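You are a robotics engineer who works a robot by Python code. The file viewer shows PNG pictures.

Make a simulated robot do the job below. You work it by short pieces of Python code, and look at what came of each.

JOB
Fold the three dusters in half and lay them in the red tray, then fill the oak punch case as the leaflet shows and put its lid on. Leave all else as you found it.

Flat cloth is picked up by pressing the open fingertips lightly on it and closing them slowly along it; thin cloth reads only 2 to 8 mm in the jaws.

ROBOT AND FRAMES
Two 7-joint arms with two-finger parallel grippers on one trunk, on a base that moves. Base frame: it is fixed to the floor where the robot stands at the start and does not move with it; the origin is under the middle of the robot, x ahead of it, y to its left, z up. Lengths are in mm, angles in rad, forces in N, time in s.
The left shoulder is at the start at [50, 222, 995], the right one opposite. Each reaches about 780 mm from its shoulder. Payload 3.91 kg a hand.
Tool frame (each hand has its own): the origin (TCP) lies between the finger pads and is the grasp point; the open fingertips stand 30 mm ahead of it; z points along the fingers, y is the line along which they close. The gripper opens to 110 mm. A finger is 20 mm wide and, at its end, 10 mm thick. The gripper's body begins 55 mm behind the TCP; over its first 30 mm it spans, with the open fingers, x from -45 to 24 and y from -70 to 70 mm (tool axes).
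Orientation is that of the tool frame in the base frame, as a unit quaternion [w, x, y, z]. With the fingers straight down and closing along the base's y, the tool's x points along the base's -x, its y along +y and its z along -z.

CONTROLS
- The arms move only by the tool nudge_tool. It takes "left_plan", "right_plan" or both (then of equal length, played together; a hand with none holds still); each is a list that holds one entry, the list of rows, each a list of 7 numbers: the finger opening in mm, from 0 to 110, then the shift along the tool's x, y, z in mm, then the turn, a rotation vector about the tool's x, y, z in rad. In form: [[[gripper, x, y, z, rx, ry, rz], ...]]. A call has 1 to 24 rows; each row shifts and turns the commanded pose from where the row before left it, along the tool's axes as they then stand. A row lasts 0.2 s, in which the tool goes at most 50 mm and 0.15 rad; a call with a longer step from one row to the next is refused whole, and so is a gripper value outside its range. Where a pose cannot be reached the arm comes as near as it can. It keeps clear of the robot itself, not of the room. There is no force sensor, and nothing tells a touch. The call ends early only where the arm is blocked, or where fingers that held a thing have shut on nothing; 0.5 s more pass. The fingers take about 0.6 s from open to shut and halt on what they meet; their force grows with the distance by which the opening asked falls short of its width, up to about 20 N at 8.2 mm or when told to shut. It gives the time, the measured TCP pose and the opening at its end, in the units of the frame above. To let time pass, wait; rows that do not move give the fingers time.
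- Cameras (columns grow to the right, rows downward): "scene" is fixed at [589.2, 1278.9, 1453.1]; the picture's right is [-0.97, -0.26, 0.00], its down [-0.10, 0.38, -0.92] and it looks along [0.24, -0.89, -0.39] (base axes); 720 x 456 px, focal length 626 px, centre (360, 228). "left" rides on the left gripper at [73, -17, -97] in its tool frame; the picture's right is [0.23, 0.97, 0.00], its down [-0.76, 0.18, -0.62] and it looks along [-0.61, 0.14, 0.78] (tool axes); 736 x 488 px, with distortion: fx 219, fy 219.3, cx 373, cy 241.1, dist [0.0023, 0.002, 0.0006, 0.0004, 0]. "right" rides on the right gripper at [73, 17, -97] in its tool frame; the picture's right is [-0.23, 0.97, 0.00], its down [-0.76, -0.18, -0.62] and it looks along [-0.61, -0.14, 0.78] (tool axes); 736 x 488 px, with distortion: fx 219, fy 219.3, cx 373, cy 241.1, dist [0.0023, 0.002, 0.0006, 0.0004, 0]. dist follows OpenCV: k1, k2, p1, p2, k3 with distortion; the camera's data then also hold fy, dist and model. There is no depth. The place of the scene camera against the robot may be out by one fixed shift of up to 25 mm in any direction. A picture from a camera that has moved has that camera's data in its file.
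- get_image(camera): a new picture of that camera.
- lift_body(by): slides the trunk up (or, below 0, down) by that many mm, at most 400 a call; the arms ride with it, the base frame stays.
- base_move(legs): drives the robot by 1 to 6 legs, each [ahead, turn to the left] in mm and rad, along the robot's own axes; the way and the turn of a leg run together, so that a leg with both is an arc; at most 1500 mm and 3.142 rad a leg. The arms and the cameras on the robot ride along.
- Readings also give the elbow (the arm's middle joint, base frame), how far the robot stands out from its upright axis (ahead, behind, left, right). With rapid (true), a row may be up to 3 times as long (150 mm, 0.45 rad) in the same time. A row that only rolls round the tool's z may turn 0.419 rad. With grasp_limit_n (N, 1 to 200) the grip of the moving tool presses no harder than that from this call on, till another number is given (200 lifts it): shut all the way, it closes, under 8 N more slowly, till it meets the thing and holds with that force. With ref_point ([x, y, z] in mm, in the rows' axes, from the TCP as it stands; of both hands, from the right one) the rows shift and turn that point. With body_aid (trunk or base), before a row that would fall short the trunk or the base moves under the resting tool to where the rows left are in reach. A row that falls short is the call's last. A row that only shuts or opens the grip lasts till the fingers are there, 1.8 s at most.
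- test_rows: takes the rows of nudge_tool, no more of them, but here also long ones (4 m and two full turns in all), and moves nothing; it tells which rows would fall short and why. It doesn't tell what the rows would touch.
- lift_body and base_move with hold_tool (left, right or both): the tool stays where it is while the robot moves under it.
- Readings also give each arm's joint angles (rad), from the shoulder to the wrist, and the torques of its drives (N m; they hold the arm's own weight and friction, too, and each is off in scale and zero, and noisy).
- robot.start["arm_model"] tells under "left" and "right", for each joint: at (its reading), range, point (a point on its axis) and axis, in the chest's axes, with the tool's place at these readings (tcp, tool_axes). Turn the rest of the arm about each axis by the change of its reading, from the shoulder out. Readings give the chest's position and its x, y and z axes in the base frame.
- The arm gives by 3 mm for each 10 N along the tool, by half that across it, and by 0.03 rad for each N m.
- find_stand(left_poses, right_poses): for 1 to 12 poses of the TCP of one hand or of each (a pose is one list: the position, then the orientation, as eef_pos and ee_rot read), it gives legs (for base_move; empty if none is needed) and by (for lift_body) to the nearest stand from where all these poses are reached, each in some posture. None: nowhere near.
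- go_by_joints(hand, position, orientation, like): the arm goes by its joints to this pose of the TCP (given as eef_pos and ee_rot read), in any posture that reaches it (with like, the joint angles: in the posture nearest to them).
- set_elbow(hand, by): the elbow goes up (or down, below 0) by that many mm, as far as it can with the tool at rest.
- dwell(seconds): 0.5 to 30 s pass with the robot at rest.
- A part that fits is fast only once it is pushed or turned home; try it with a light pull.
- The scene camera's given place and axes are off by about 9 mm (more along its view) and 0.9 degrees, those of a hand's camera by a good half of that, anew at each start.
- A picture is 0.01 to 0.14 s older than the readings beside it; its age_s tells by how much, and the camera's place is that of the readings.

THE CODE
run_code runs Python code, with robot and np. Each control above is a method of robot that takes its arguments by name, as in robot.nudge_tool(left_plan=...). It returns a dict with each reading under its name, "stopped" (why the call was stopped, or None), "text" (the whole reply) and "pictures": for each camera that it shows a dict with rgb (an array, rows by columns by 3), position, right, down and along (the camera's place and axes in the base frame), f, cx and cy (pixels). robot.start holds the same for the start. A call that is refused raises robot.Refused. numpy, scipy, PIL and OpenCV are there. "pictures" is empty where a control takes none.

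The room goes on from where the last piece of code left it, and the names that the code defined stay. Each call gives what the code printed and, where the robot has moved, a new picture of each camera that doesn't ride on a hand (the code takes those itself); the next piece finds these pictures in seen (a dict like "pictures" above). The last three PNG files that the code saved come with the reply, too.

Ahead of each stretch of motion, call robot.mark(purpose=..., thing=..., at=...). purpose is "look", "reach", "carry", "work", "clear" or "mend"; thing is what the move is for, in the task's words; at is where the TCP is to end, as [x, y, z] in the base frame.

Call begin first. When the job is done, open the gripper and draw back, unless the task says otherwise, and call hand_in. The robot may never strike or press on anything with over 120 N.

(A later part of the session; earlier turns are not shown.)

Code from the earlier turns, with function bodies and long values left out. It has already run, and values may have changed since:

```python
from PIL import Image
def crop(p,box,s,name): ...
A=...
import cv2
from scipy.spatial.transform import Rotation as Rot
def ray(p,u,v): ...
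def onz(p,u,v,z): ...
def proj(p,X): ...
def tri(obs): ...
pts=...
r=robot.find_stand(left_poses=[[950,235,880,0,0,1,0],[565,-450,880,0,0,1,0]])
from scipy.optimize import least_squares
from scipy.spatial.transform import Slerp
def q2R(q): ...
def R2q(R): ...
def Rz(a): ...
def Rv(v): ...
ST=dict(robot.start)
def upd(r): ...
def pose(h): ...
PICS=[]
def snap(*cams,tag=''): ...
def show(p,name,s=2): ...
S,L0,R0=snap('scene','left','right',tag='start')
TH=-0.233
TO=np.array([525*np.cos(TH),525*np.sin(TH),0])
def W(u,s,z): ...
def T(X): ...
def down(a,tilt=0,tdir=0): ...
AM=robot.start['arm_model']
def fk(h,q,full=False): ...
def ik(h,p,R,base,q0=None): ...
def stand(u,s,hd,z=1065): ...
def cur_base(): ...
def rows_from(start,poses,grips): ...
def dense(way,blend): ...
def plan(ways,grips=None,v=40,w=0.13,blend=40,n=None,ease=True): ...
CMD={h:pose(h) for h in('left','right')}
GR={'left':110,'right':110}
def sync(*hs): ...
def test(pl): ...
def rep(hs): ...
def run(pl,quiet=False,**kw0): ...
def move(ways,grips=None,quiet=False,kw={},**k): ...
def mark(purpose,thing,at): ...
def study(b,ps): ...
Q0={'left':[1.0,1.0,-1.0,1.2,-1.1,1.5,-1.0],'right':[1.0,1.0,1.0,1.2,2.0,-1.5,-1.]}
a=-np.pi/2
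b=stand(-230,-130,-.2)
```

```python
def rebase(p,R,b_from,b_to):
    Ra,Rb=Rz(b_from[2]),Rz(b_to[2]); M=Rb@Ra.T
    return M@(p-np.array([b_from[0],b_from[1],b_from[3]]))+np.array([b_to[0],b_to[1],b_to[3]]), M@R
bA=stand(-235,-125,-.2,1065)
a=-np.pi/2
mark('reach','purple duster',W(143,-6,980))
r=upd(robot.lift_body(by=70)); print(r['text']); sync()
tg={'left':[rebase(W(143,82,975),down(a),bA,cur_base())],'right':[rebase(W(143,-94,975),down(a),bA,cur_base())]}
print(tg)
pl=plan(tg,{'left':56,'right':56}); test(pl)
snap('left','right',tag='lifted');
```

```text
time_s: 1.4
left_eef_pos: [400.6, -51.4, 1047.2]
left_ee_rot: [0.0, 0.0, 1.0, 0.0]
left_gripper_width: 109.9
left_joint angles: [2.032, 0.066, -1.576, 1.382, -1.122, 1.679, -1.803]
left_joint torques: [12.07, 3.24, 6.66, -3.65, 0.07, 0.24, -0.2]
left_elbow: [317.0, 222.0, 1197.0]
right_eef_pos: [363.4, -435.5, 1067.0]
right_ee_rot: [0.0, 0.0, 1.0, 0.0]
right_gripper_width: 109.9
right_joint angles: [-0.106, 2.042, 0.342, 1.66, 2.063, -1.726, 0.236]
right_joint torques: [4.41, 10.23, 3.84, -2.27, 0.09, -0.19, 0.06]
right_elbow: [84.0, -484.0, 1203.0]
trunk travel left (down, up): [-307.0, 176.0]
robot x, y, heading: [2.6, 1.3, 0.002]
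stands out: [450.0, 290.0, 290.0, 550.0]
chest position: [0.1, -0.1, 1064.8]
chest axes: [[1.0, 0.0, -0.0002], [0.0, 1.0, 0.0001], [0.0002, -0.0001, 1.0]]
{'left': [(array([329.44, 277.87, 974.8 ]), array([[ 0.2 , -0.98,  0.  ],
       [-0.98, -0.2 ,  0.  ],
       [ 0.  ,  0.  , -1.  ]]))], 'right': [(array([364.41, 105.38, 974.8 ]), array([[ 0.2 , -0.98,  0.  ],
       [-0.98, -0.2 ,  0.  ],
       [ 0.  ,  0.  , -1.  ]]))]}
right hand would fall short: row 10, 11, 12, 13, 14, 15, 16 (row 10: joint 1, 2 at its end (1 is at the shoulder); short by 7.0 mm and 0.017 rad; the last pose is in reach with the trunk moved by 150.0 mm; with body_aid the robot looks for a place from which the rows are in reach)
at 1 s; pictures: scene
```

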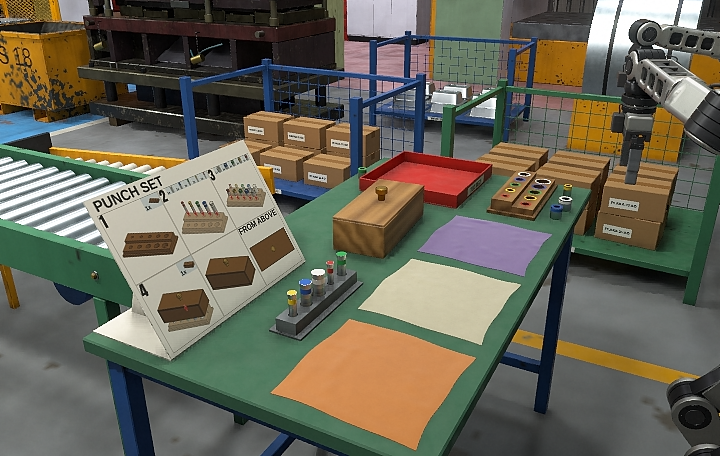

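```python
q,e,el=ik('right',*tg['right'][0],cur_base(),[1.75,0.1,-1.45,1.45,1.6,-1.75,-0.2]); print(q,e,el)
move({'left':tg['left']},{'left':56})
snap('left',tag='ready')
r=upd(robot.go_by_joints(hand='right',position=[float(x) for x in tg['right'][0][0]],orientation=R2q(tg['right'][0][1]),like=[float(x) for x in q])); print(r['text']); sync('right')
L1,R1,S1=snap('left','right','scene',tag='ready')
show(L1,'a.png'); show(R1,'b.png')
```

```text
[ 1.72 -0.08 -1.4   1.45  1.7  -1.75 -0.21] 8.663022344685385e-05 [ 341.2  -177.52 1112.01]
t 4.9 rows 15
left T [-269.33  345.78  975.8 ] err [-0.71 -0.65  1.  ] rot err mrad [-2.81 -0.28 -0.24] w 56.3 elbow [-497.93  518.25 1126.  ] q [2.19, 1.25, -1.87, 2.2, -1.25, 1.68, -0.43] tq [6.53, -1.68, 6.13, -3.07, 0.03, 0.08, -0.1]
time_s: 9.3
left_eef_pos: [328.4, 277.8, 975.6]
left_ee_rot: [0.001, 0.774, -0.633, 0.001]
left_gripper_width: 56.3
left_joint angles: [2.225, 1.243, -1.915, 2.201, -1.243, 1.674, -0.433]
left_joint torques: [6.97, -1.98, 5.85, -2.76, 0.0, 0.1, -0.11]
left_elbow: [144.0, 498.0, 1128.0]
right_eef_pos: [364.2, 105.7, 974.6]
right_ee_rot: [-0.001, 0.774, -0.633, 0.003]
right_gripper_width: 109.9
right_joint angles: [1.724, -0.086, -1.403, 1.452, 1.702, -1.742, -0.209]
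right_joint torques: [8.71, 1.25, 4.39, -0.5, -0.1, -0.13, 0.03]
right_elbow: [341.0, -177.0, 1113.0]
trunk travel left (down, up): [-307.0, 176.0]
robot x, y, heading: [2.6, 1.3, 0.002]
stands out: [440.0, 290.0, 560.0, 290.0]
chest position: [-0.1, 0.1, 1064.7]
chest axes: [[1.0, 0.0, 0.0001], [0.0, 1.0, -0.0002], [-0.0001, 0.0002, 1.0]]
at 9 s; pictures: scene, a.png, b.png
```

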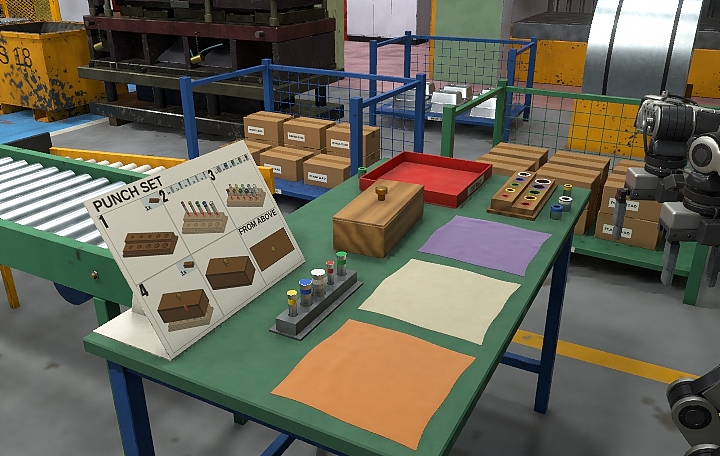

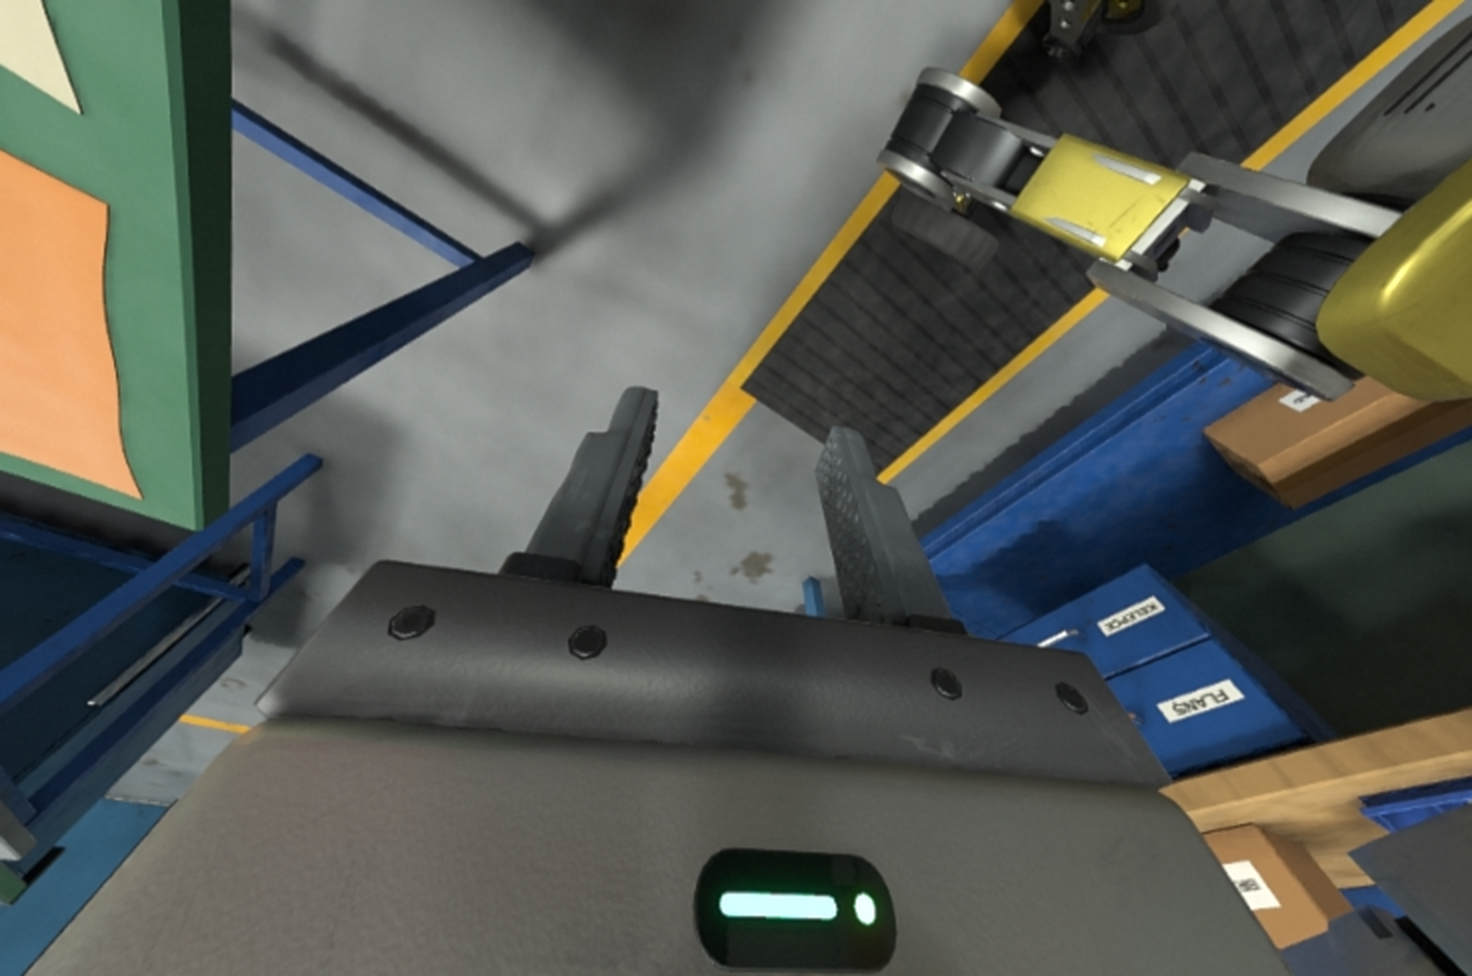

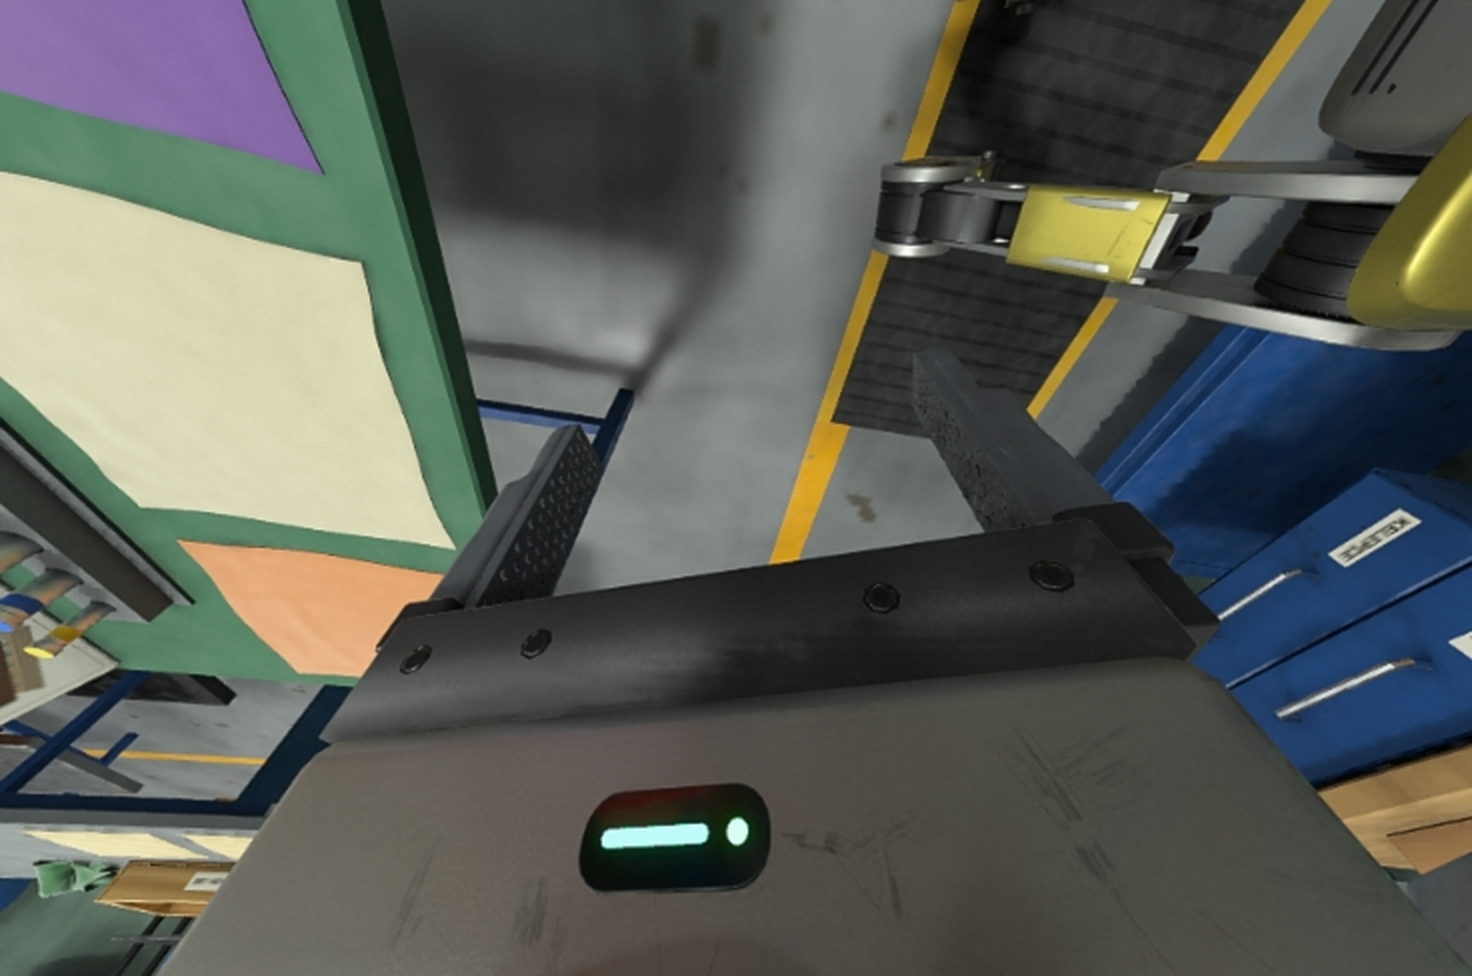

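```python
print('knee outer centre',tri([(L1,915/2,178/2),(R1,912/2,248/2)]))
print('knee inner',tri([(L1,958/2,90/2),(R1,920/2,168/2)]))
print('yellow plate corners',tri([(L1,1012/2,210/2),(R1,1008/2,260/2)]),tri([(L1,1063/2,134/2),(R1,1028/2,187/2)]),tri([(L1,1190/2,178/2),(R1,1169/2,195/2)]),tri([(L1,1120/2,258/2),(R1,1133/2,282/2)]))
print('thigh end',tri([(L1,1350/2,388/2),(R1,1452/2,338/2)]),tri([(L1,1090/2,268/2),(R1,1108/2,289/2)]))
print('torso',tri([(L1,1318/2,325/2),(R1,1347/2,295/2)]))
print('wheel',[onz(L1,u/2,v/2,100) for u,v in [(893,222),(985,265)]])
for p in PICS: print(p['id'],p['cam'],p['tag'])
crop(S1,(640,330,720,456),6,'a.png')
crop(S1,(70,310,330,456),4,'b.png')
show(PICS[3],'c.png')
```

```text
knee outer centre (array([145.82, 159.37, 402.37]), [2.6, 2.6])
knee inner (array([151.55,  70.98, 394.35]), [2.3, 2.3])
yellow plate corners (array([ 77.93, 149.51, 532.81]), [1.1, 1.1]) (array([ 80.14,  82.16, 531.28]), [1.1, 1.1]) (array([ 10.79,  82.62, 628.16]), [0.8, 0.8]) (array([ 13.65, 148.68, 636.48]), [2.3, 2.3])
thigh end (array([-118.06,  158.1 ,  766.06]), [0.1, 0.1]) (array([  9.7 , 162.71, 606.56]), [1.6, 1.6])
torso (array([-65.69, 135.8 , 741.58]), [5.3, 5.3])
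wheel [array([ 48.03, 210.45, 100.  ]), array([-167.63,  195.23,  100.  ])]
0 scene start
1 left start
2 right start
3 left lifted
4 right lifted
5 left ready
6 left ready
7 right ready
8 scene ready
at 9 s; pictures: a.png, b.png, c.png
```

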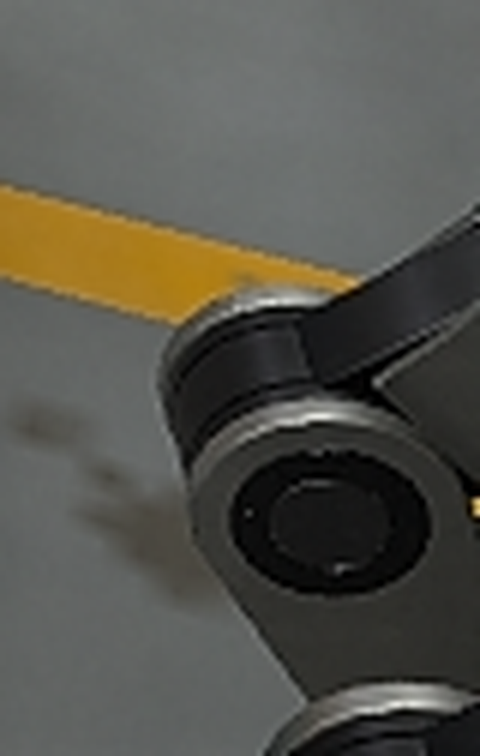

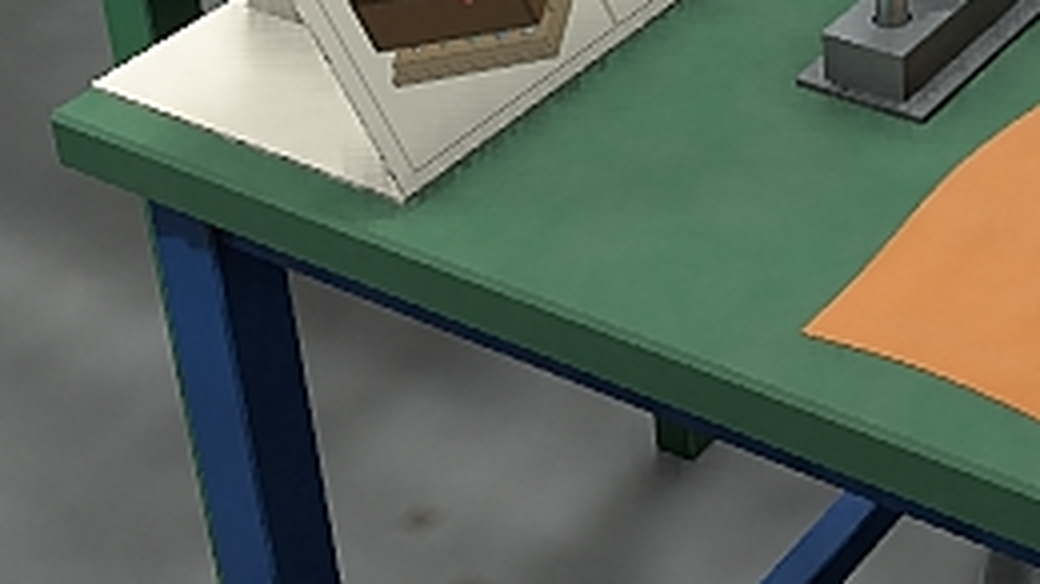

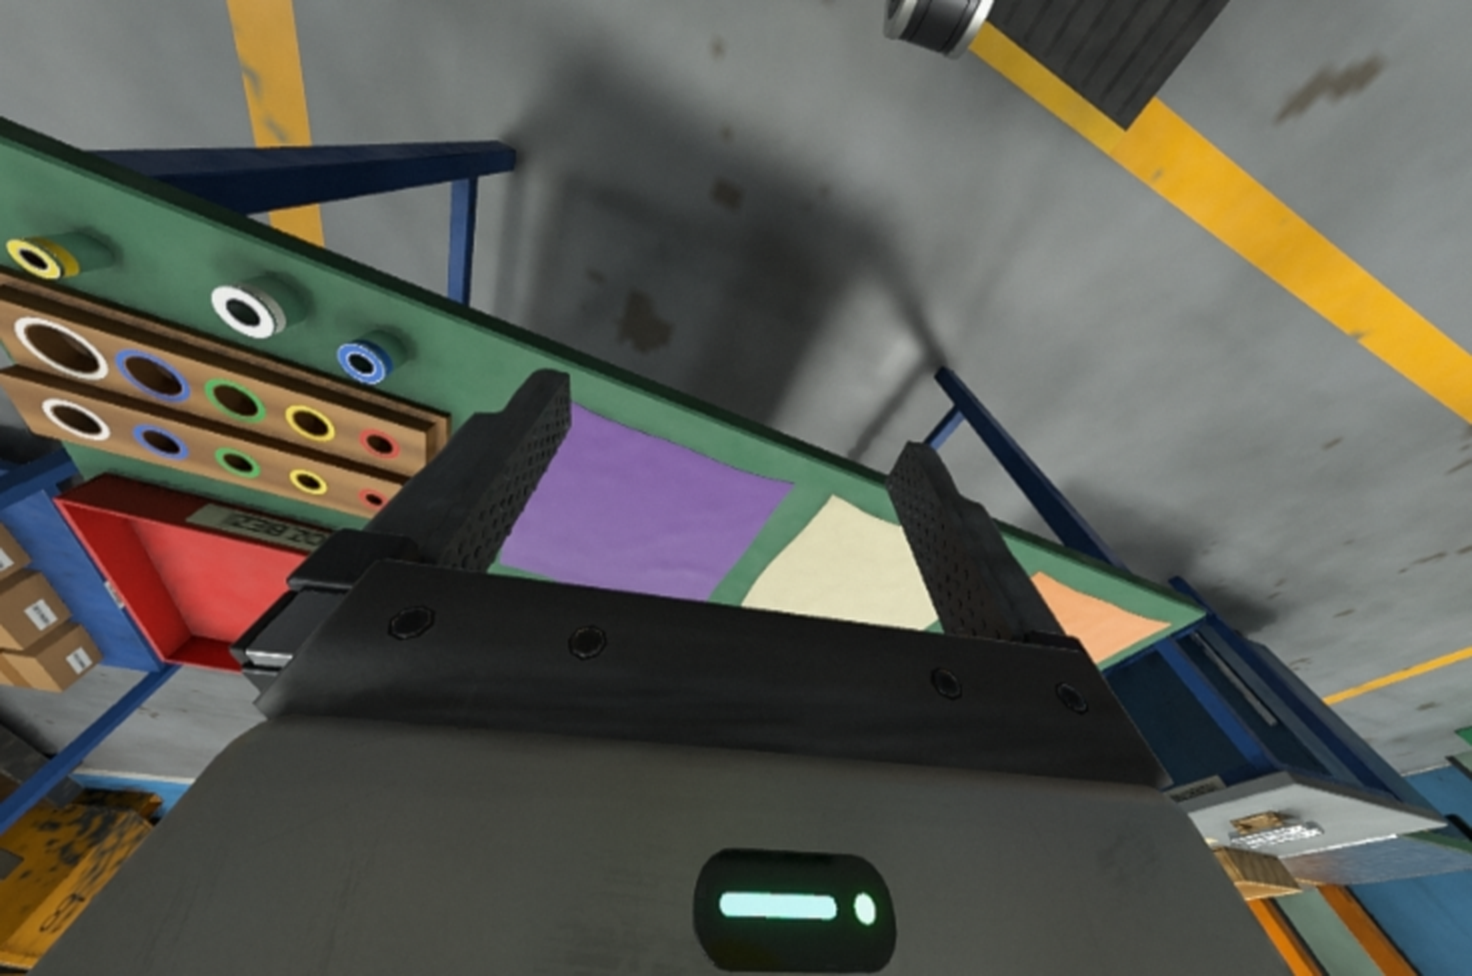

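```python
CAL={c:np.zeros(6) for c in('left','right','scene')}
def cam(p,cal=None):
    "picture dict with corrected camera pose (correction in the camera's own axes)"
    x=(cal or CAL)[p['cam']]; Rc=np.array([p['right'],p['down'],p['along']]).T
    U,_,Vt=np.linalg.svd(Rc); Rc=U@Vt
    q=dict(p); q['position']=np.array(p['position'])+Rc@x[:3]; Rn=Rc@Rv(x[3:]); q['right'],q['down'],q['along']=Rn.T
    return q
OBS={}
def ob(name,*l,s=2):
    for i,u,v in l: OBS.setdefault(name,{})[i]=(u/s,v/s)
ob('c_purple_nl',(0,1050,552),(1,803,534),(2,1420,421),(3,795,485),(7,326,175))
ob('c_cream_nr',(0,1041,570),(1,845,545),(3,833,494),(6,81,115),(7,362,263))
ob('c_cream_nl',(0,963,689),(7,454,549))
ob('c_cream_fl',(0,717,617),(7,137,507))
ob('c_cream_fr',(0,823,517),(2,1240,609))
ob('c_or_nr',(0,951,716),(1,1075,622),(3,1040,572),(6,107,204))
ob('c_or_nl',(0,833,899),(1,1215,675),(3,1171,625),(6,143,499))
ob('c_or_fr',(0,702,639),(7,177,541))
ob('c_purple_fr',(0,912,431),(3,498,563))
ob('c_purple_nr',(0,1104,469),(2,1089,421))
ob('die_w',(0,1131,398),(1,133,351),(2,857,455),(3,243,311))
ob('die_y',(0,1135,371),(2,714,472),(3,34,259))
ob('die_b',(0,1113,413),(1,287,409),(3,361,363))
ob('hF_y',(0,1061,396),(1,234,474),(2,870,532),(3,309,423))
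ob('hF_g',(0,1070,385),(1,141,449),(2,814,534),(3,234,400))
ob('hF_b',(0,1078,373),(2,757,535),(3,152,376))
ob('hF_w',(0,1086,362),(2,701,536),(3,61,348))
ob('hF_r',(0,1051,408),(1,319,496),(2,929,532),(3,379,443))
ob('f_mat',(1,1152,130),(3,1126,130),(6,742,388),(7,832,421))
def BA(verbose=True,sig=0.6):
    global ZC
    names=[n for n in OBS if len(OBS[n])>=2]
    X0=np.array([tri([(cam(PICS[i]),*uv) for i,uv in OBS[n].items()])[0] for n in names])
    def unpack(x): return {'left':x[0:6],'right':x[6:12],'scene':x[12:18]},x[18],x[19:].reshape(-1,3)
    ids=sorted({i for n in names for i in OBS[n]})
    def f(x,parts=False):
        cal,zc,X=unpack(x); cs={i:cam(PICS[i],cal) for i in ids}; r=[]; lab=[]
        for n,Xi in zip(names,X):
            for i,uv in OBS[n].items(): r+=list((proj(cs[i],Xi)[0]-uv)/sig); lab+=[(n,i)]*2
            if n.startswith('c_'): r.append((Xi[2]-zc)/1.0); lab.append((n,'z'))
            if n.startswith('f_'): r.append((Xi[2]-0)/5.0); lab.append((n,'z'))
        for c,st,sr in(('left',3,.006),('right',3,.006),('scene',14,.01)):
            r+=list(cal[c][:3]/st)+list(cal[c][3:]/sr); lab+=[(c,'prior')]*6
        return (np.array(r),lab) if parts else np.array(r)
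    x0=np.r_[CAL['left'],CAL['right'],CAL['scene'],815,X0.ravel()]
    s=least_squares(f,x0,loss='soft_l1',f_scale=2,x_scale='jac')
    cal,ZC,X=unpack(s.x); CAL.update({k:v.copy() for k,v in cal.items()})
    r,lab=f(s.x,True); cov=np.linalg.inv(s.jac.T@s.jac); sd=np.sqrt(np.diag(cov))
    if verbose:
        for k,c in enumerate(('left','right','scene')): print(c,cal[c][:3],cal[c][3:]*1000,'sd',sd[6*k:6*k+3],sd[6*k+3:6*k+6]*1000)
        print('zc',ZC,sd[18],'rms',np.sqrt(np.mean(r**2)),[(l,round(x,1)) for l,x in zip(lab,r) if abs(x)>2.5])
    return dict(zip(names,X))
PT=BA()
for n,X in PT.items(): print(n,T(X))
print('edge',[T(onz(cam(PICS[i]),u/2,v/2,ZC)) for i,u,v in [(2,594,392),(2,1472,381),(6,195,529),(6,163,0),(7,346,0),(7,484,512),(0,167,680),(0,769,318),(0,1183,379)]])
print('legs',[T(onz(cam(PICS[i]),u/2,v/2,0)) for i,u,v in [(1,502,155),(2,712,232),(6,528,250),(7,628,390)]])
```

```text
left [28.06  6.48  3.65] [11.26 -4.6  -9.27] sd [3.13 2.95 3.23] [3.12 3.22 4.36]
right [-4.31 12.73 14.84] [ -8.13  25.52 -30.41] sd [2.2  3.74 3.72] [3.83 4.41 4.65]
scene [-25.17  83.4  -30.09] [ 18.23 -22.54 -23.65] sd [ 9.58 10.1  13.36] [5.69 6.16 5.55]
zc 780.8350375575483 4.7598482201118815 rms 31.24888237138605 [(('c_purple_nl', 1), np.float64(-3.2)), (('c_cream_nr', 0), np.float64(35.5)), (('c_cream_nr', 1), np.float64(57.3)), (('c_cream_nr', 1), np.float64(2.9)), (('c_cream_nr', 3), np.float64(52.1)), (('c_cream_nr', 3), np.float64(7.3)), (('c_cream_nr', 6), np.float64(-358.9)), (('c_cream_nr', 7), np.float64(53.7)), (('c_cream_nr', 7), np.float64(94.3)), (('c_cream_nr', 'z'), np.float64(-8.0)), (('c_cream_nl', 7), np.float64(-4.4)), (('c_or_nr', 1), np.float64(-5.0)), (('c_or_nr', 6), np.float64(30.4)), (('c_or_nl', 'z'), np.float64(-2.7)), (('die_w', 3), np.float64(-2.7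)), (('die_w', 3), np.float64(2.7)), (('hF_y', 1), np.float64(-3.0)), (('hF_r', 1), np.float64(-2.9)), (('f_mat', 7), np.float64(-4.2)), (('left', 'prior'), np.float64(9.4)), (('right', 'prior'), np.float64(4.2)), (('right', 'prior'), np.float64(4.9)), (('right', 'prior'), np.float64(4.3)), (('right', 'prior'), np.float64(-5.1)), (('scene', 'prior'), np.float64(6.0))]
c_purple_nl [ 37.13 208.88 781.21]
c_cream_nr [ 13.63 326.27 772.79]
c_cream_nl [ 24.52 511.38 780.26]
c_cream_fl [277.33 515.26 781.76]
c_cream_fr [287.65 254.73 782.07]
c_or_nr [ 21.92 551.17 779.45]
c_or_nl [ 15.44 806.14 778.11]
c_or_fr [268.5  558.18 781.37]
c_purple_fr [305.17 -54.51 782.44]
c_purple_nr [ 46.75 -56.93 782.38]
die_w [  62.31 -250.45  819.26]
die_y [  79.   -359.32  824.65]
die_b [  66.94 -173.65  818.91]
hF_y [ 151.66 -218.83  814.81]
hF_g [ 152.25 -270.11  817.69]
hF_b [ 153.49 -321.44  819.17]
hF_w [ 153.   -371.12  822.61]
hF_r [ 149.68 -165.42  813.27]
f_mat [-548.62  699.42    4.2 ]
edge [array([  40.09, -454.99,  780.84]), array([  1.8 , 210.31, 780.84]), array([-22.41, 817.25, 780.84]), array([ -8.68, 403.27, 780.84]), array([  5.53, 135.09, 780.84]), array([-15.08, 449.73, 780.84]), array([636.81, 862.64, 780.84]), array([ 730.52, -451.34,  780.84]), array([  34.67, -493.75,  780.84])]
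legs [array([  46.84, -393.18,    0.  ]), array([  56.88, -409.82,    0.  ]), array([ 21.16, 725.14,   0.  ]), array([  1.35, 740.57,   0.  ])]
at 9 s; pictures: none, as the robot has not moved
```

```python
OBS['c_cream_nl'][6]=OBS['c_cream_nr'].pop(6)
for c in CAL: CAL[c]=np.zeros(6)
PT=BA()
for n,X in PT.items(): print(n,T(X))
print('edge',[T(onz(cam(PICS[i]),u/2,v/2,ZC)) for i,u,v in [(2,594,392),(2,1472,381),(6,195,529),(6,163,0),(7,346,0),(7,484,512),(0,167,680),(0,769,318),(0,1183,379)]])
print('legs',[T(onz(cam(PICS[i]),u/2,v/2,0)) for i,u,v in [(1,502,155),(2,712,232),(6,528,250),(7,628,390)]])
```

```text
left [ 1.78 -4.04 -0.84] [0.35 1.29 8.06] sd [1.21 1.7  1.93] [1.95 2.37 2.64]
right [ 0.12  0.2  -1.84] [-12.79  -0.6   -2.18] sd [1.57 1.99 1.95] [3.3  2.44 2.26]
scene [-0.46 20.25  4.52] [ -5.65 -19.37  -5.23] sd [6.68 5.85 8.04] [3.98 4.36 3.76]
zc 800.5478757336161 2.604820260215565 rms 0.5378567746681355 []
c_purple_nl [ 29.01 177.3  800.98]
c_cream_nr [ 25.12 218.65 800.55]
c_cream_nl [ 23.6  466.77 800.49]
c_cream_fl [274.34 465.09 800.73]
c_cream_fr [275.12 218.9  801.03]
c_or_nr [ 18.83 507.8  800.01]
c_or_nl [ 16.73 755.62 799.89]
c_or_fr [267.17 506.48 800.54]
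c_purple_fr [283.13 -74.96 800.41]
c_purple_nr [ 31.36 -71.65 800.82]
die_w [  43.72 -256.04  831.26]
die_y [  61.3 -363.1  832. ]
die_b [  50.77 -186.13  830.88]
hF_y [ 130.9  -228.98  826.84]
hF_g [ 131.81 -278.39  827.36]
hF_b [ 133.55 -328.23  828.09]
hF_w [ 134.31 -377.53  828.66]
hF_r [ 128.94 -178.26  827.03]
f_mat [-539.56  703.45    2.03]
edge [array([   9.83, -452.64,  800.55]), array([ -3.2 , 181.7 , 800.55]), array([-16.07, 772.63, 800.55]), array([ -7.27, 396.67, 800.55]), array([ -3.48, 109.07, 800.55]), array([-10.62, 410.45, 800.55]), array([651.75, 800.07, 800.55]), array([ 677.97, -427.27,  800.55]), array([   9.31, -453.74,  800.55])]
legs [array([  45.42, -400.02,    0.  ]), array([  40.16, -415.76,    0.  ]), array([ 30.93, 725.66,   0.  ]), array([ 27.73, 723.24,   0.  ])]
at 9 s; pictures: none, as the robot has not moved
```

```python
TO=W(-0.5,0,0); TH=-0.212; ZT=800.
Sc=cam(S)
for k,v in pts.items():
    print(k,[T(onz(Sc,a_/2,b_/2,ZT))[:2].round().tolist() for a_,b_ in v])
# tray rim
for z in(835,840,845): print(z,[T(onz(Sc,340+u/5.5,135+v/5.5,z))[:2].round().tolist() for u,v in[(643,335),(107,240),(355,90),(838,162)]])
print('green die',T(onz(Sc,330+386/12,130+462/12,832)))
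for z in(880,890,900): print('lid top',z,[T(onz(Sc,u/2,v/2,z))[:2].round().tolist() for u,v in[(667,435),(768,452),(847,371),(760,358)]])
print('punch tops',[T(onz(Sc,255+u/8,235+v/8,875))[:2].round().tolist() for u,v in[(295,460),(404,378),(505,297),(602,220),(692,149)]])
for n,X in PT.items(): print(n,T(X))
print(T(pose('left')[0]),T(pose('right')[0]),T([0,0,0]))
```

```text
orange [[284.0, 749.0], [278.0, 500.0], [30.0, 509.0], [33.0, 755.0]]
cream [[285.0, 458.0], [282.0, 209.0], [31.0, 217.0], [34.0, 465.0]]
purple [[287.0, 164.0], [282.0, -81.0], [30.0, -75.0], [33.0, 172.0]]
table [[670.0, 786.0], [0.0, -455.0], [670.0, -443.0], [-8.0, 723.0]]
tray_bottom [[298.0, -129.0], [598.0, -132.0], [297.0, -444.0]]
lid_bottom [[470.0, 239.0], [339.0, 235.0], [360.0, -44.0]]
case_bottom [[217.0, -143.0], [92.0, -143.0], [94.0, -441.0]]
rack [[394.0, 603.0], [325.0, 605.0], [326.0, 363.0]]
leaflet [[488.0, 758.0], [487.0, 334.0]]
dies_bottom [[47.0, -190.0], [36.0, -259.0], [55.0, -379.0]]
835 [[301.0, -132.0], [601.0, -136.0], [599.0, -449.0], [299.0, -446.0]]
840 [[296.0, -120.0], [594.0, -123.0], [593.0, -433.0], [295.0, -431.0]]
845 [[292.0, -107.0], [588.0, -110.0], [586.0, -418.0], [291.0, -415.0]]
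green die [ 642.87 -230.92  832.  ]
lid top 880 [[463.0, 247.0], [339.0, 237.0], [365.0, -50.0], [489.0, -44.0]]
lid top 890 [[451.0, 268.0], [329.0, 258.0], [355.0, -24.0], [476.0, -18.0]]
lid top 900 [[439.0, 288.0], [319.0, 279.0], [344.0, 2.0], [464.0, 8.0]]
punch tops [[358.0, 576.0], [357.0, 532.0], [358.0, 486.0], [358.0, 440.0], [358.0, 395.0]]
c_purple_nl [ 33.22 176.64 800.98]
c_cream_nr [ 30.21 218.06 800.55]
c_cream_nl [ 33.9  466.17 800.49]
c_cream_fl [284.54 459.22 800.73]
c_cream_fr [280.16 213.06 801.03]
c_or_nr [ 29.99 507.28 800.01]
c_or_nl [ 33.1  755.09 799.89]
c_or_fr [278.25 500.75 800.54]
c_purple_fr [282.   -80.9  800.41]
c_purple_nr [ 30.35 -72.31 800.82]
die_w [  38.83 -256.91  831.26]
die_y [  54.16 -364.32  832.  ]
die_b [  47.35 -187.16  830.88]
hF_y [ 126.57 -231.69  826.84]
hF_g [ 126.44 -281.11  827.36]
hF_b [ 127.13 -330.97  828.09]
hF_w [ 126.85 -380.28  828.66]
hF_r [ 125.67 -180.94  827.03]
f_mat [-524.17  714.61    2.03]
[-261.79  351.69  975.6 ] [-190.58  190.98  974.6 ] [-524.38   11.01    0.  ]
at 9 s; pictures: none, as the robot has not moved
```

```python
def wrap(a): return (a+np.pi)%(2*np.pi)-np.pi
def base_T():
    b=cur_base(); p=T([b[0],b[1],0]); return np.array([p[0],p[1],wrap(b[2]-TH)])
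def legs_arc(u,s,hd,back=False):
    b=base_T(); d=np.array([u,s])-b[:2]; c=np.linalg.norm(d); ch=np.arctan2(d[1],d[0])
    if back: ch=wrap(ch+np.pi)
    turn=2*wrap(hd-ch); L=c if abs(turn)<1e-4 else c*(turn/2)/np.sin(turn/2)
    return [[0.,float(wrap(hd-turn-b[2]))],[float(-L if back else L),float(turn)]]
def drive(legs,**k):
    r=upd(robot.base_move(legs=legs,**k)); sync(); print('t',ST['time_s'],'stopped',r['stopped'],'base',base_T(),ST['stands out']); rep(['left','right']); return r
lg=legs_arc(-205,-100,-.2); print(lg)
mark('reach','purple duster',W(157,45,975))
drive(lg)
L2,R2,S2=snap('left','right','scene',tag='A')
show(L2,'a.png'); show(R2,'b.png'); print(L2['id'],R2['id'],S2['id'])
```

```text
[[0.0, -0.681244034775327], [339.28909881136025, 0.2692440347753271]]
t 13.5 stopped None base [-201.82  -98.98   -0.2 ] [430.0, 290.0, 560.0, 290.0]
left T [174.78 109.33 975.5 ] err [0. 0. 0.] rot err mrad [0. 0. 0.] w 56.3 elbow [  37.53  361.09 1128.  ] q [2.22, 1.24, -1.91, 2.2, -1.24, 1.67, -0.43] tq [6.52, -2.85, 5.82, -2.94, -0.06, 0.04, -0.05]
right T [175.67 -65.91 974.9 ] err [0. 0. 0.] rot err mrad [0. 0. 0.] w 109.9 elbow [  98.38 -339.8  1113.  ] q [1.72, -0.09, -1.4, 1.45, 1.7, -1.74, -0.21] tq [8.86, 1.26, 4.28, -0.41, -0.09, -0.01, 0.08]
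9 10 11
at 13 s; pictures: scene, a.png, b.png
```

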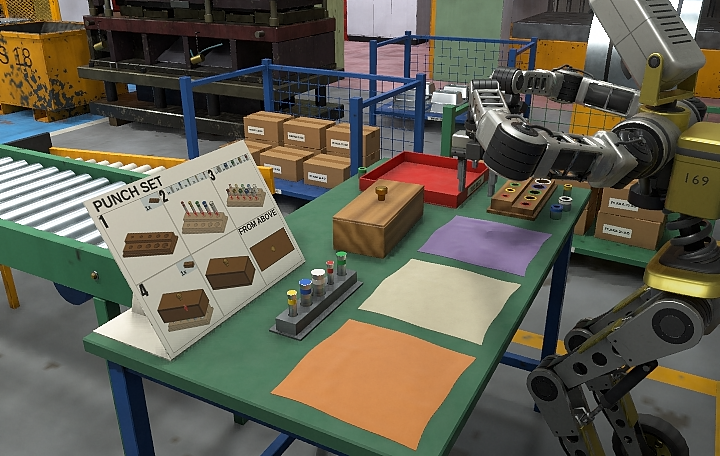

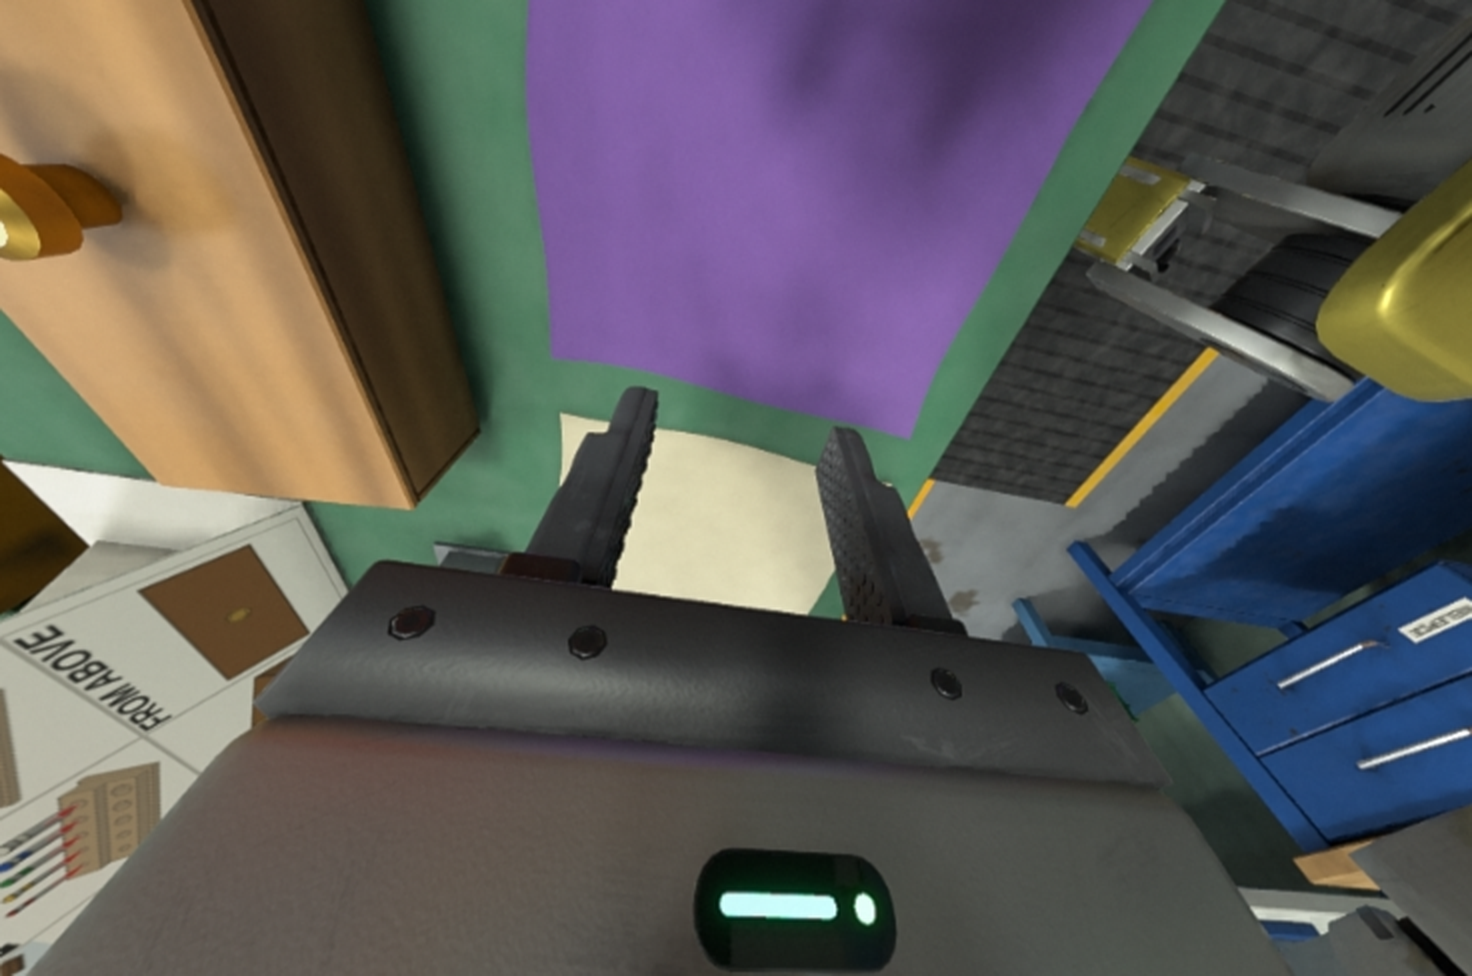

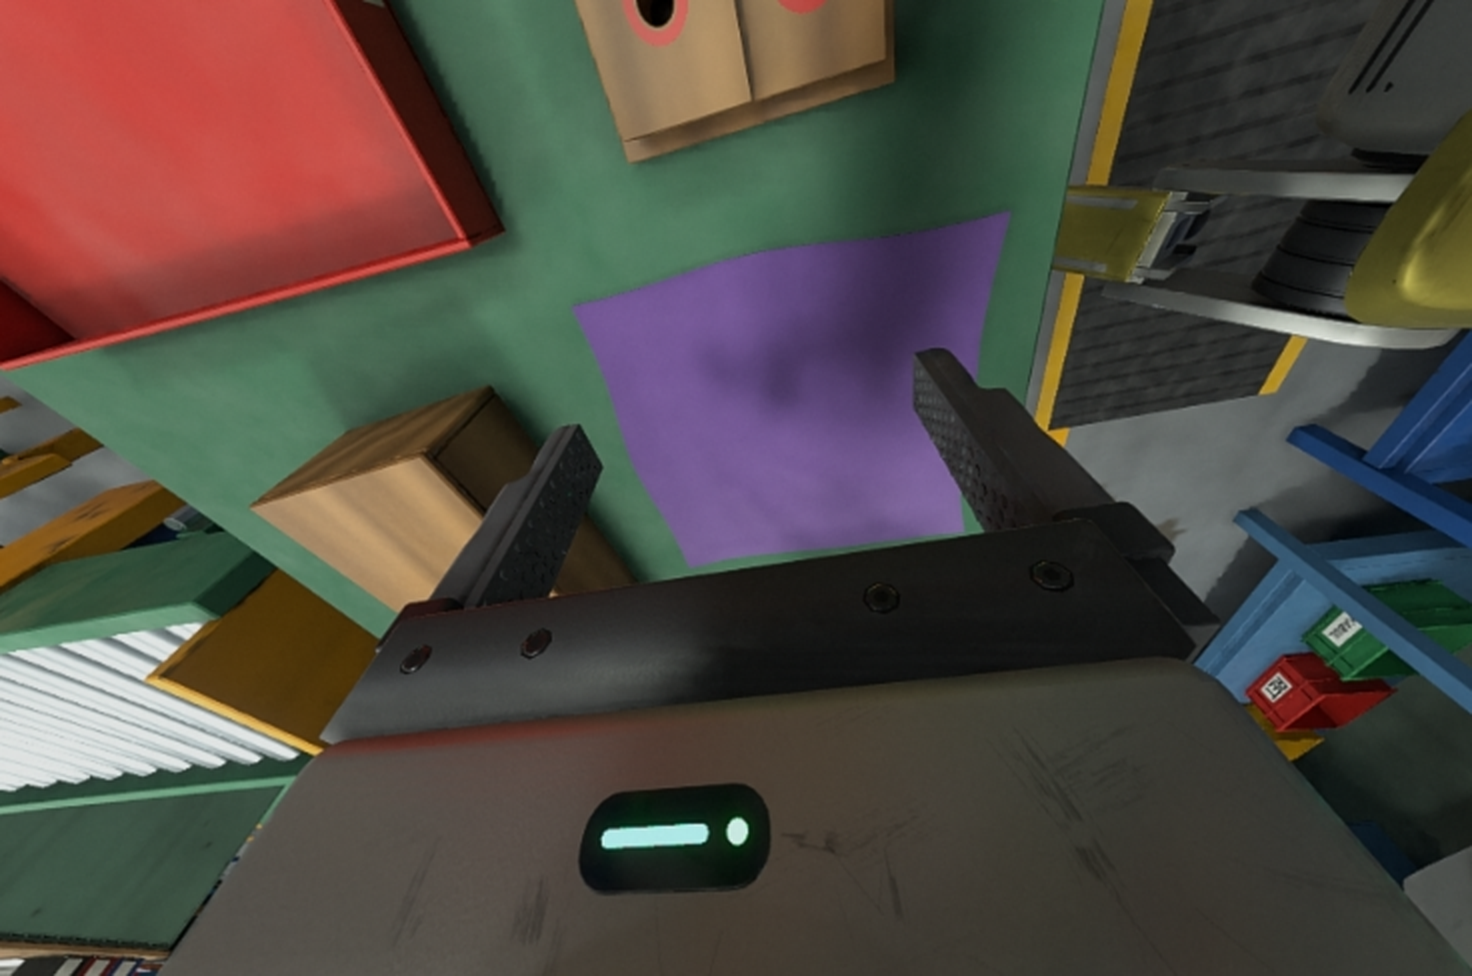

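```python
ob('c_purple_nl',(9,911,439))
ob('c_purple_fl',(0,835,501),(9,552,357),(10,691,568))
ob('c_purple_fr',(10,573,306))
ob('c_purple_nr',(10,1011,211))
ob('c_cream_fr',(9,560,413))
ob('f_mat',(9,1072,506) ) if False else None
ob('lid_b_nl',(0,768,516),(9,480,431))
ob('lid_t_nl',(0,768,450),(9,415,508))
ob('lid_t_fr',(0,760,358),(10,250,507))
ob('lid_t_nr',(0,847,371),(10,425,454))
ob('tray_t_nl',(0,913,392),(10,470,244))
PT=BA()
for n,X in PT.items(): print(n,T(X))
def ortho(p,u0,u1,s0,s1,z,res=1.):
    "top view: up = +u, left = +s"
    us=np.arange(u1,u0,-res)-res/2; ss=np.arange(s1,s0,-res)-res/2
    U,Sg=np.meshgrid(us,ss,indexing='ij'); X=TO+np.stack([U,Sg,np.zeros_like(U)],-1)@Rz(TH).T+np.array([0,0,z])
    c=cam(p); uv=proj(c,X.reshape(-1,3)).reshape(*U.shape,2).astype(np.float32)-.5
    behind=((X-c['position'])@c['along'])<1; uv[behind]=-10
    return cv2.remap(p['rgb'],uv[...,0],uv[...,1],cv2.INTER_CUBIC)
def grid(im,u0,u1,s0,s1,res,step=50):
    im=np.ascontiguousarray(im)
    for u in np.arange(np.ceil(u0/step)*step,u1,step):
        y=int((u1-u)/res); cv2.line(im,(0,y),(im.shape[1],y),(255,255,255),1); cv2.putText(im,str(int(u)),(2,y-2),0,.4,(255,255,0),1)
    for s in np.arange(np.ceil(s0/step)*step,s1,step):
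        x=int((s1-s)/res); cv2.line(im,(x,0),(x,im.shape[0]),(255,255,255),1); cv2.putText(im,str(int(s)),(x+2,12),0,.4,(255,255,0),1)
    return im
box=(0,320,-120,210)
Image.fromarray(np.hstack([grid(ortho(p,*box,ZC,.6),*box,.6) for p in(L2,R2,S)])).save('a.png')
```

```text
left [ 1.23 -3.95 -0.83] [0.54 0.53 9.52] sd [0.99 1.59 1.84] [1.83 1.72 1.38]
right [ 0.12  0.3  -1.9 ] [-11.19  -2.78   0.24] sd [1.1  1.68 1.83] [2.85 1.64 1.48]
scene [-2.4  21.03  7.08] [ -4.99 -17.82  -4.67] sd [4.66 4.76 4.48] [3.16 2.81 3.02]
zc 800.4504218567713 2.3684240169012023 rms 0.5594099346228694 []
c_purple_nl [ 33.76 175.5  800.76]
c_cream_nr [ 30.87 217.23 800.37]
c_cream_nl [ 34.7  466.04 800.27]
c_cream_fl [285.76 457.42 800.47]
c_cream_fr [281.84 209.98 800.68]
c_or_nr [ 30.84 507.15 799.82]
c_or_nl [ 34.29 754.64 799.82]
c_or_fr [279.52 498.96 800.27]
c_purple_fr [281.87 -80.6  800.66]
c_purple_nr [ 30.89 -72.96 800.56]
die_w [  38.61 -257.68  831.19]
die_y [  53.72 -365.07  831.89]
die_b [  47.43 -188.13  830.58]
hF_y [ 126.47 -232.7   826.62]
hF_g [ 126.23 -282.1   827.16]
hF_b [ 126.81 -331.96  827.85]
hF_w [ 126.43 -381.27  828.42]
hF_r [ 125.71 -181.95  826.79]
f_mat [-523.07  714.98    2.  ]
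c_purple_fl [285.63 168.09 801.28]
lid_b_nl [338.2  236.65 801.07]
lid_t_nl [337.52 238.08 882.2 ]
lid_t_fr [483.9  -34.73 883.99]
lid_t_nr [360.92 -43.8  881.22]
tray_t_nl [ 300.16 -126.04  837.8 ]
at 13 s; pictures: a.png
```

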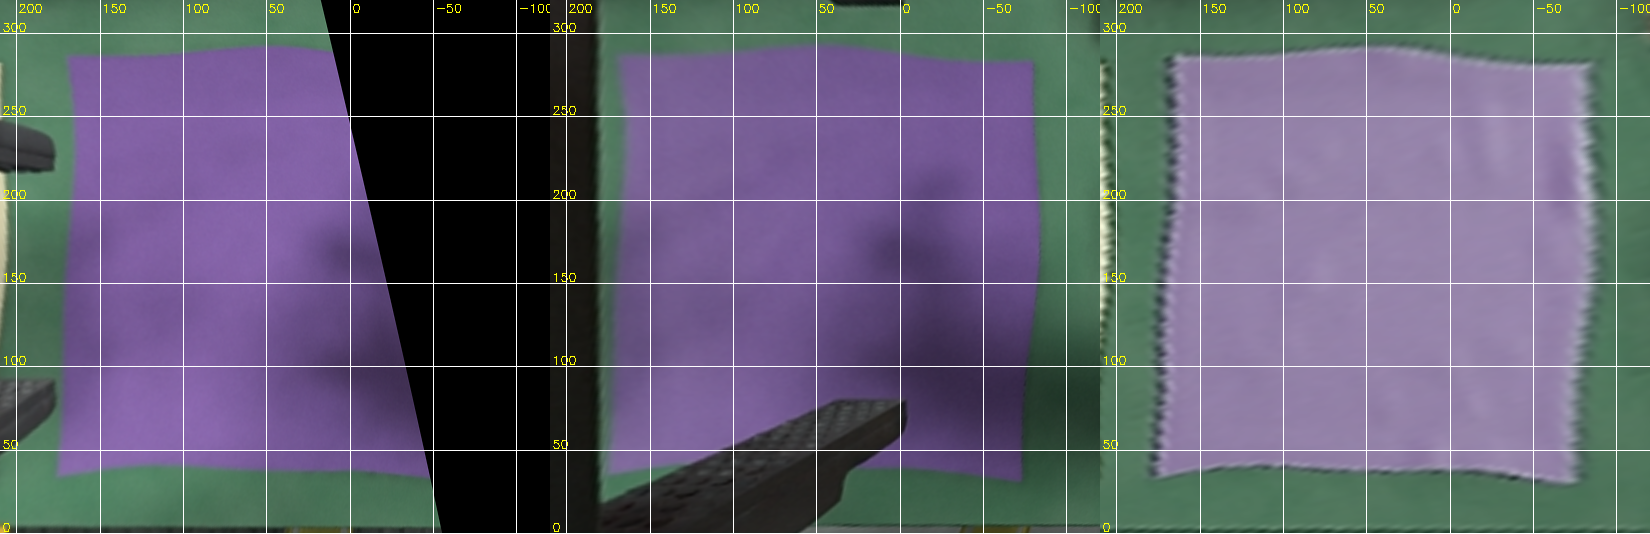

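```python
a=-np.pi/2-0.02
gl,gr=(163,134),(159.5,-42)
mark('reach','purple duster',W(161,46,829))
pl=plan({'left':[(W(*gl,890),down(a)),(W(*gl,838),down(a))],'right':[(W(*gr,890),down(a)),(W(*gr,838),down(a))]},{'left':56,'right':56},v=35); test(pl)
run(pl)
L3,R3=snap('left','right',tag='hover purple')
show(L3,'a.png'); show(R3,'b.png'); print(L3['id'],R3['id'])
```

```text
every row is in reach
t 15.2 rows 6
left T [163.6  133.72 838.  ] err [ 0.6  -0.28  0.  ] rot err mrad [-2.81  0.33  3.81] w 56.3 elbow [  18.45  378.46 1082.  ] q [1.97, 1.38, -2.14, 2.3, -1.64, 1.38, -0.48] tq [6.43, -1.24, 5.97, -0.84, 0.06, 0.24, -0.12]
right T [160.03 -42.17 837.5 ] err [ 0.53 -0.17 -0.5 ] rot err mrad [-3.14 -2.48 -0.56] w 56.3 elbow [ 102.27 -324.64 1043.  ] q [1.5, -0.14, -1.62, 1.5, 1.5, -1.52, -0.11] tq [8.34, -1.09, 4.26, 0.07, -0.09, -0.08, 0.11]
12 13
at 15 s; pictures: scene, a.png, b.png
```

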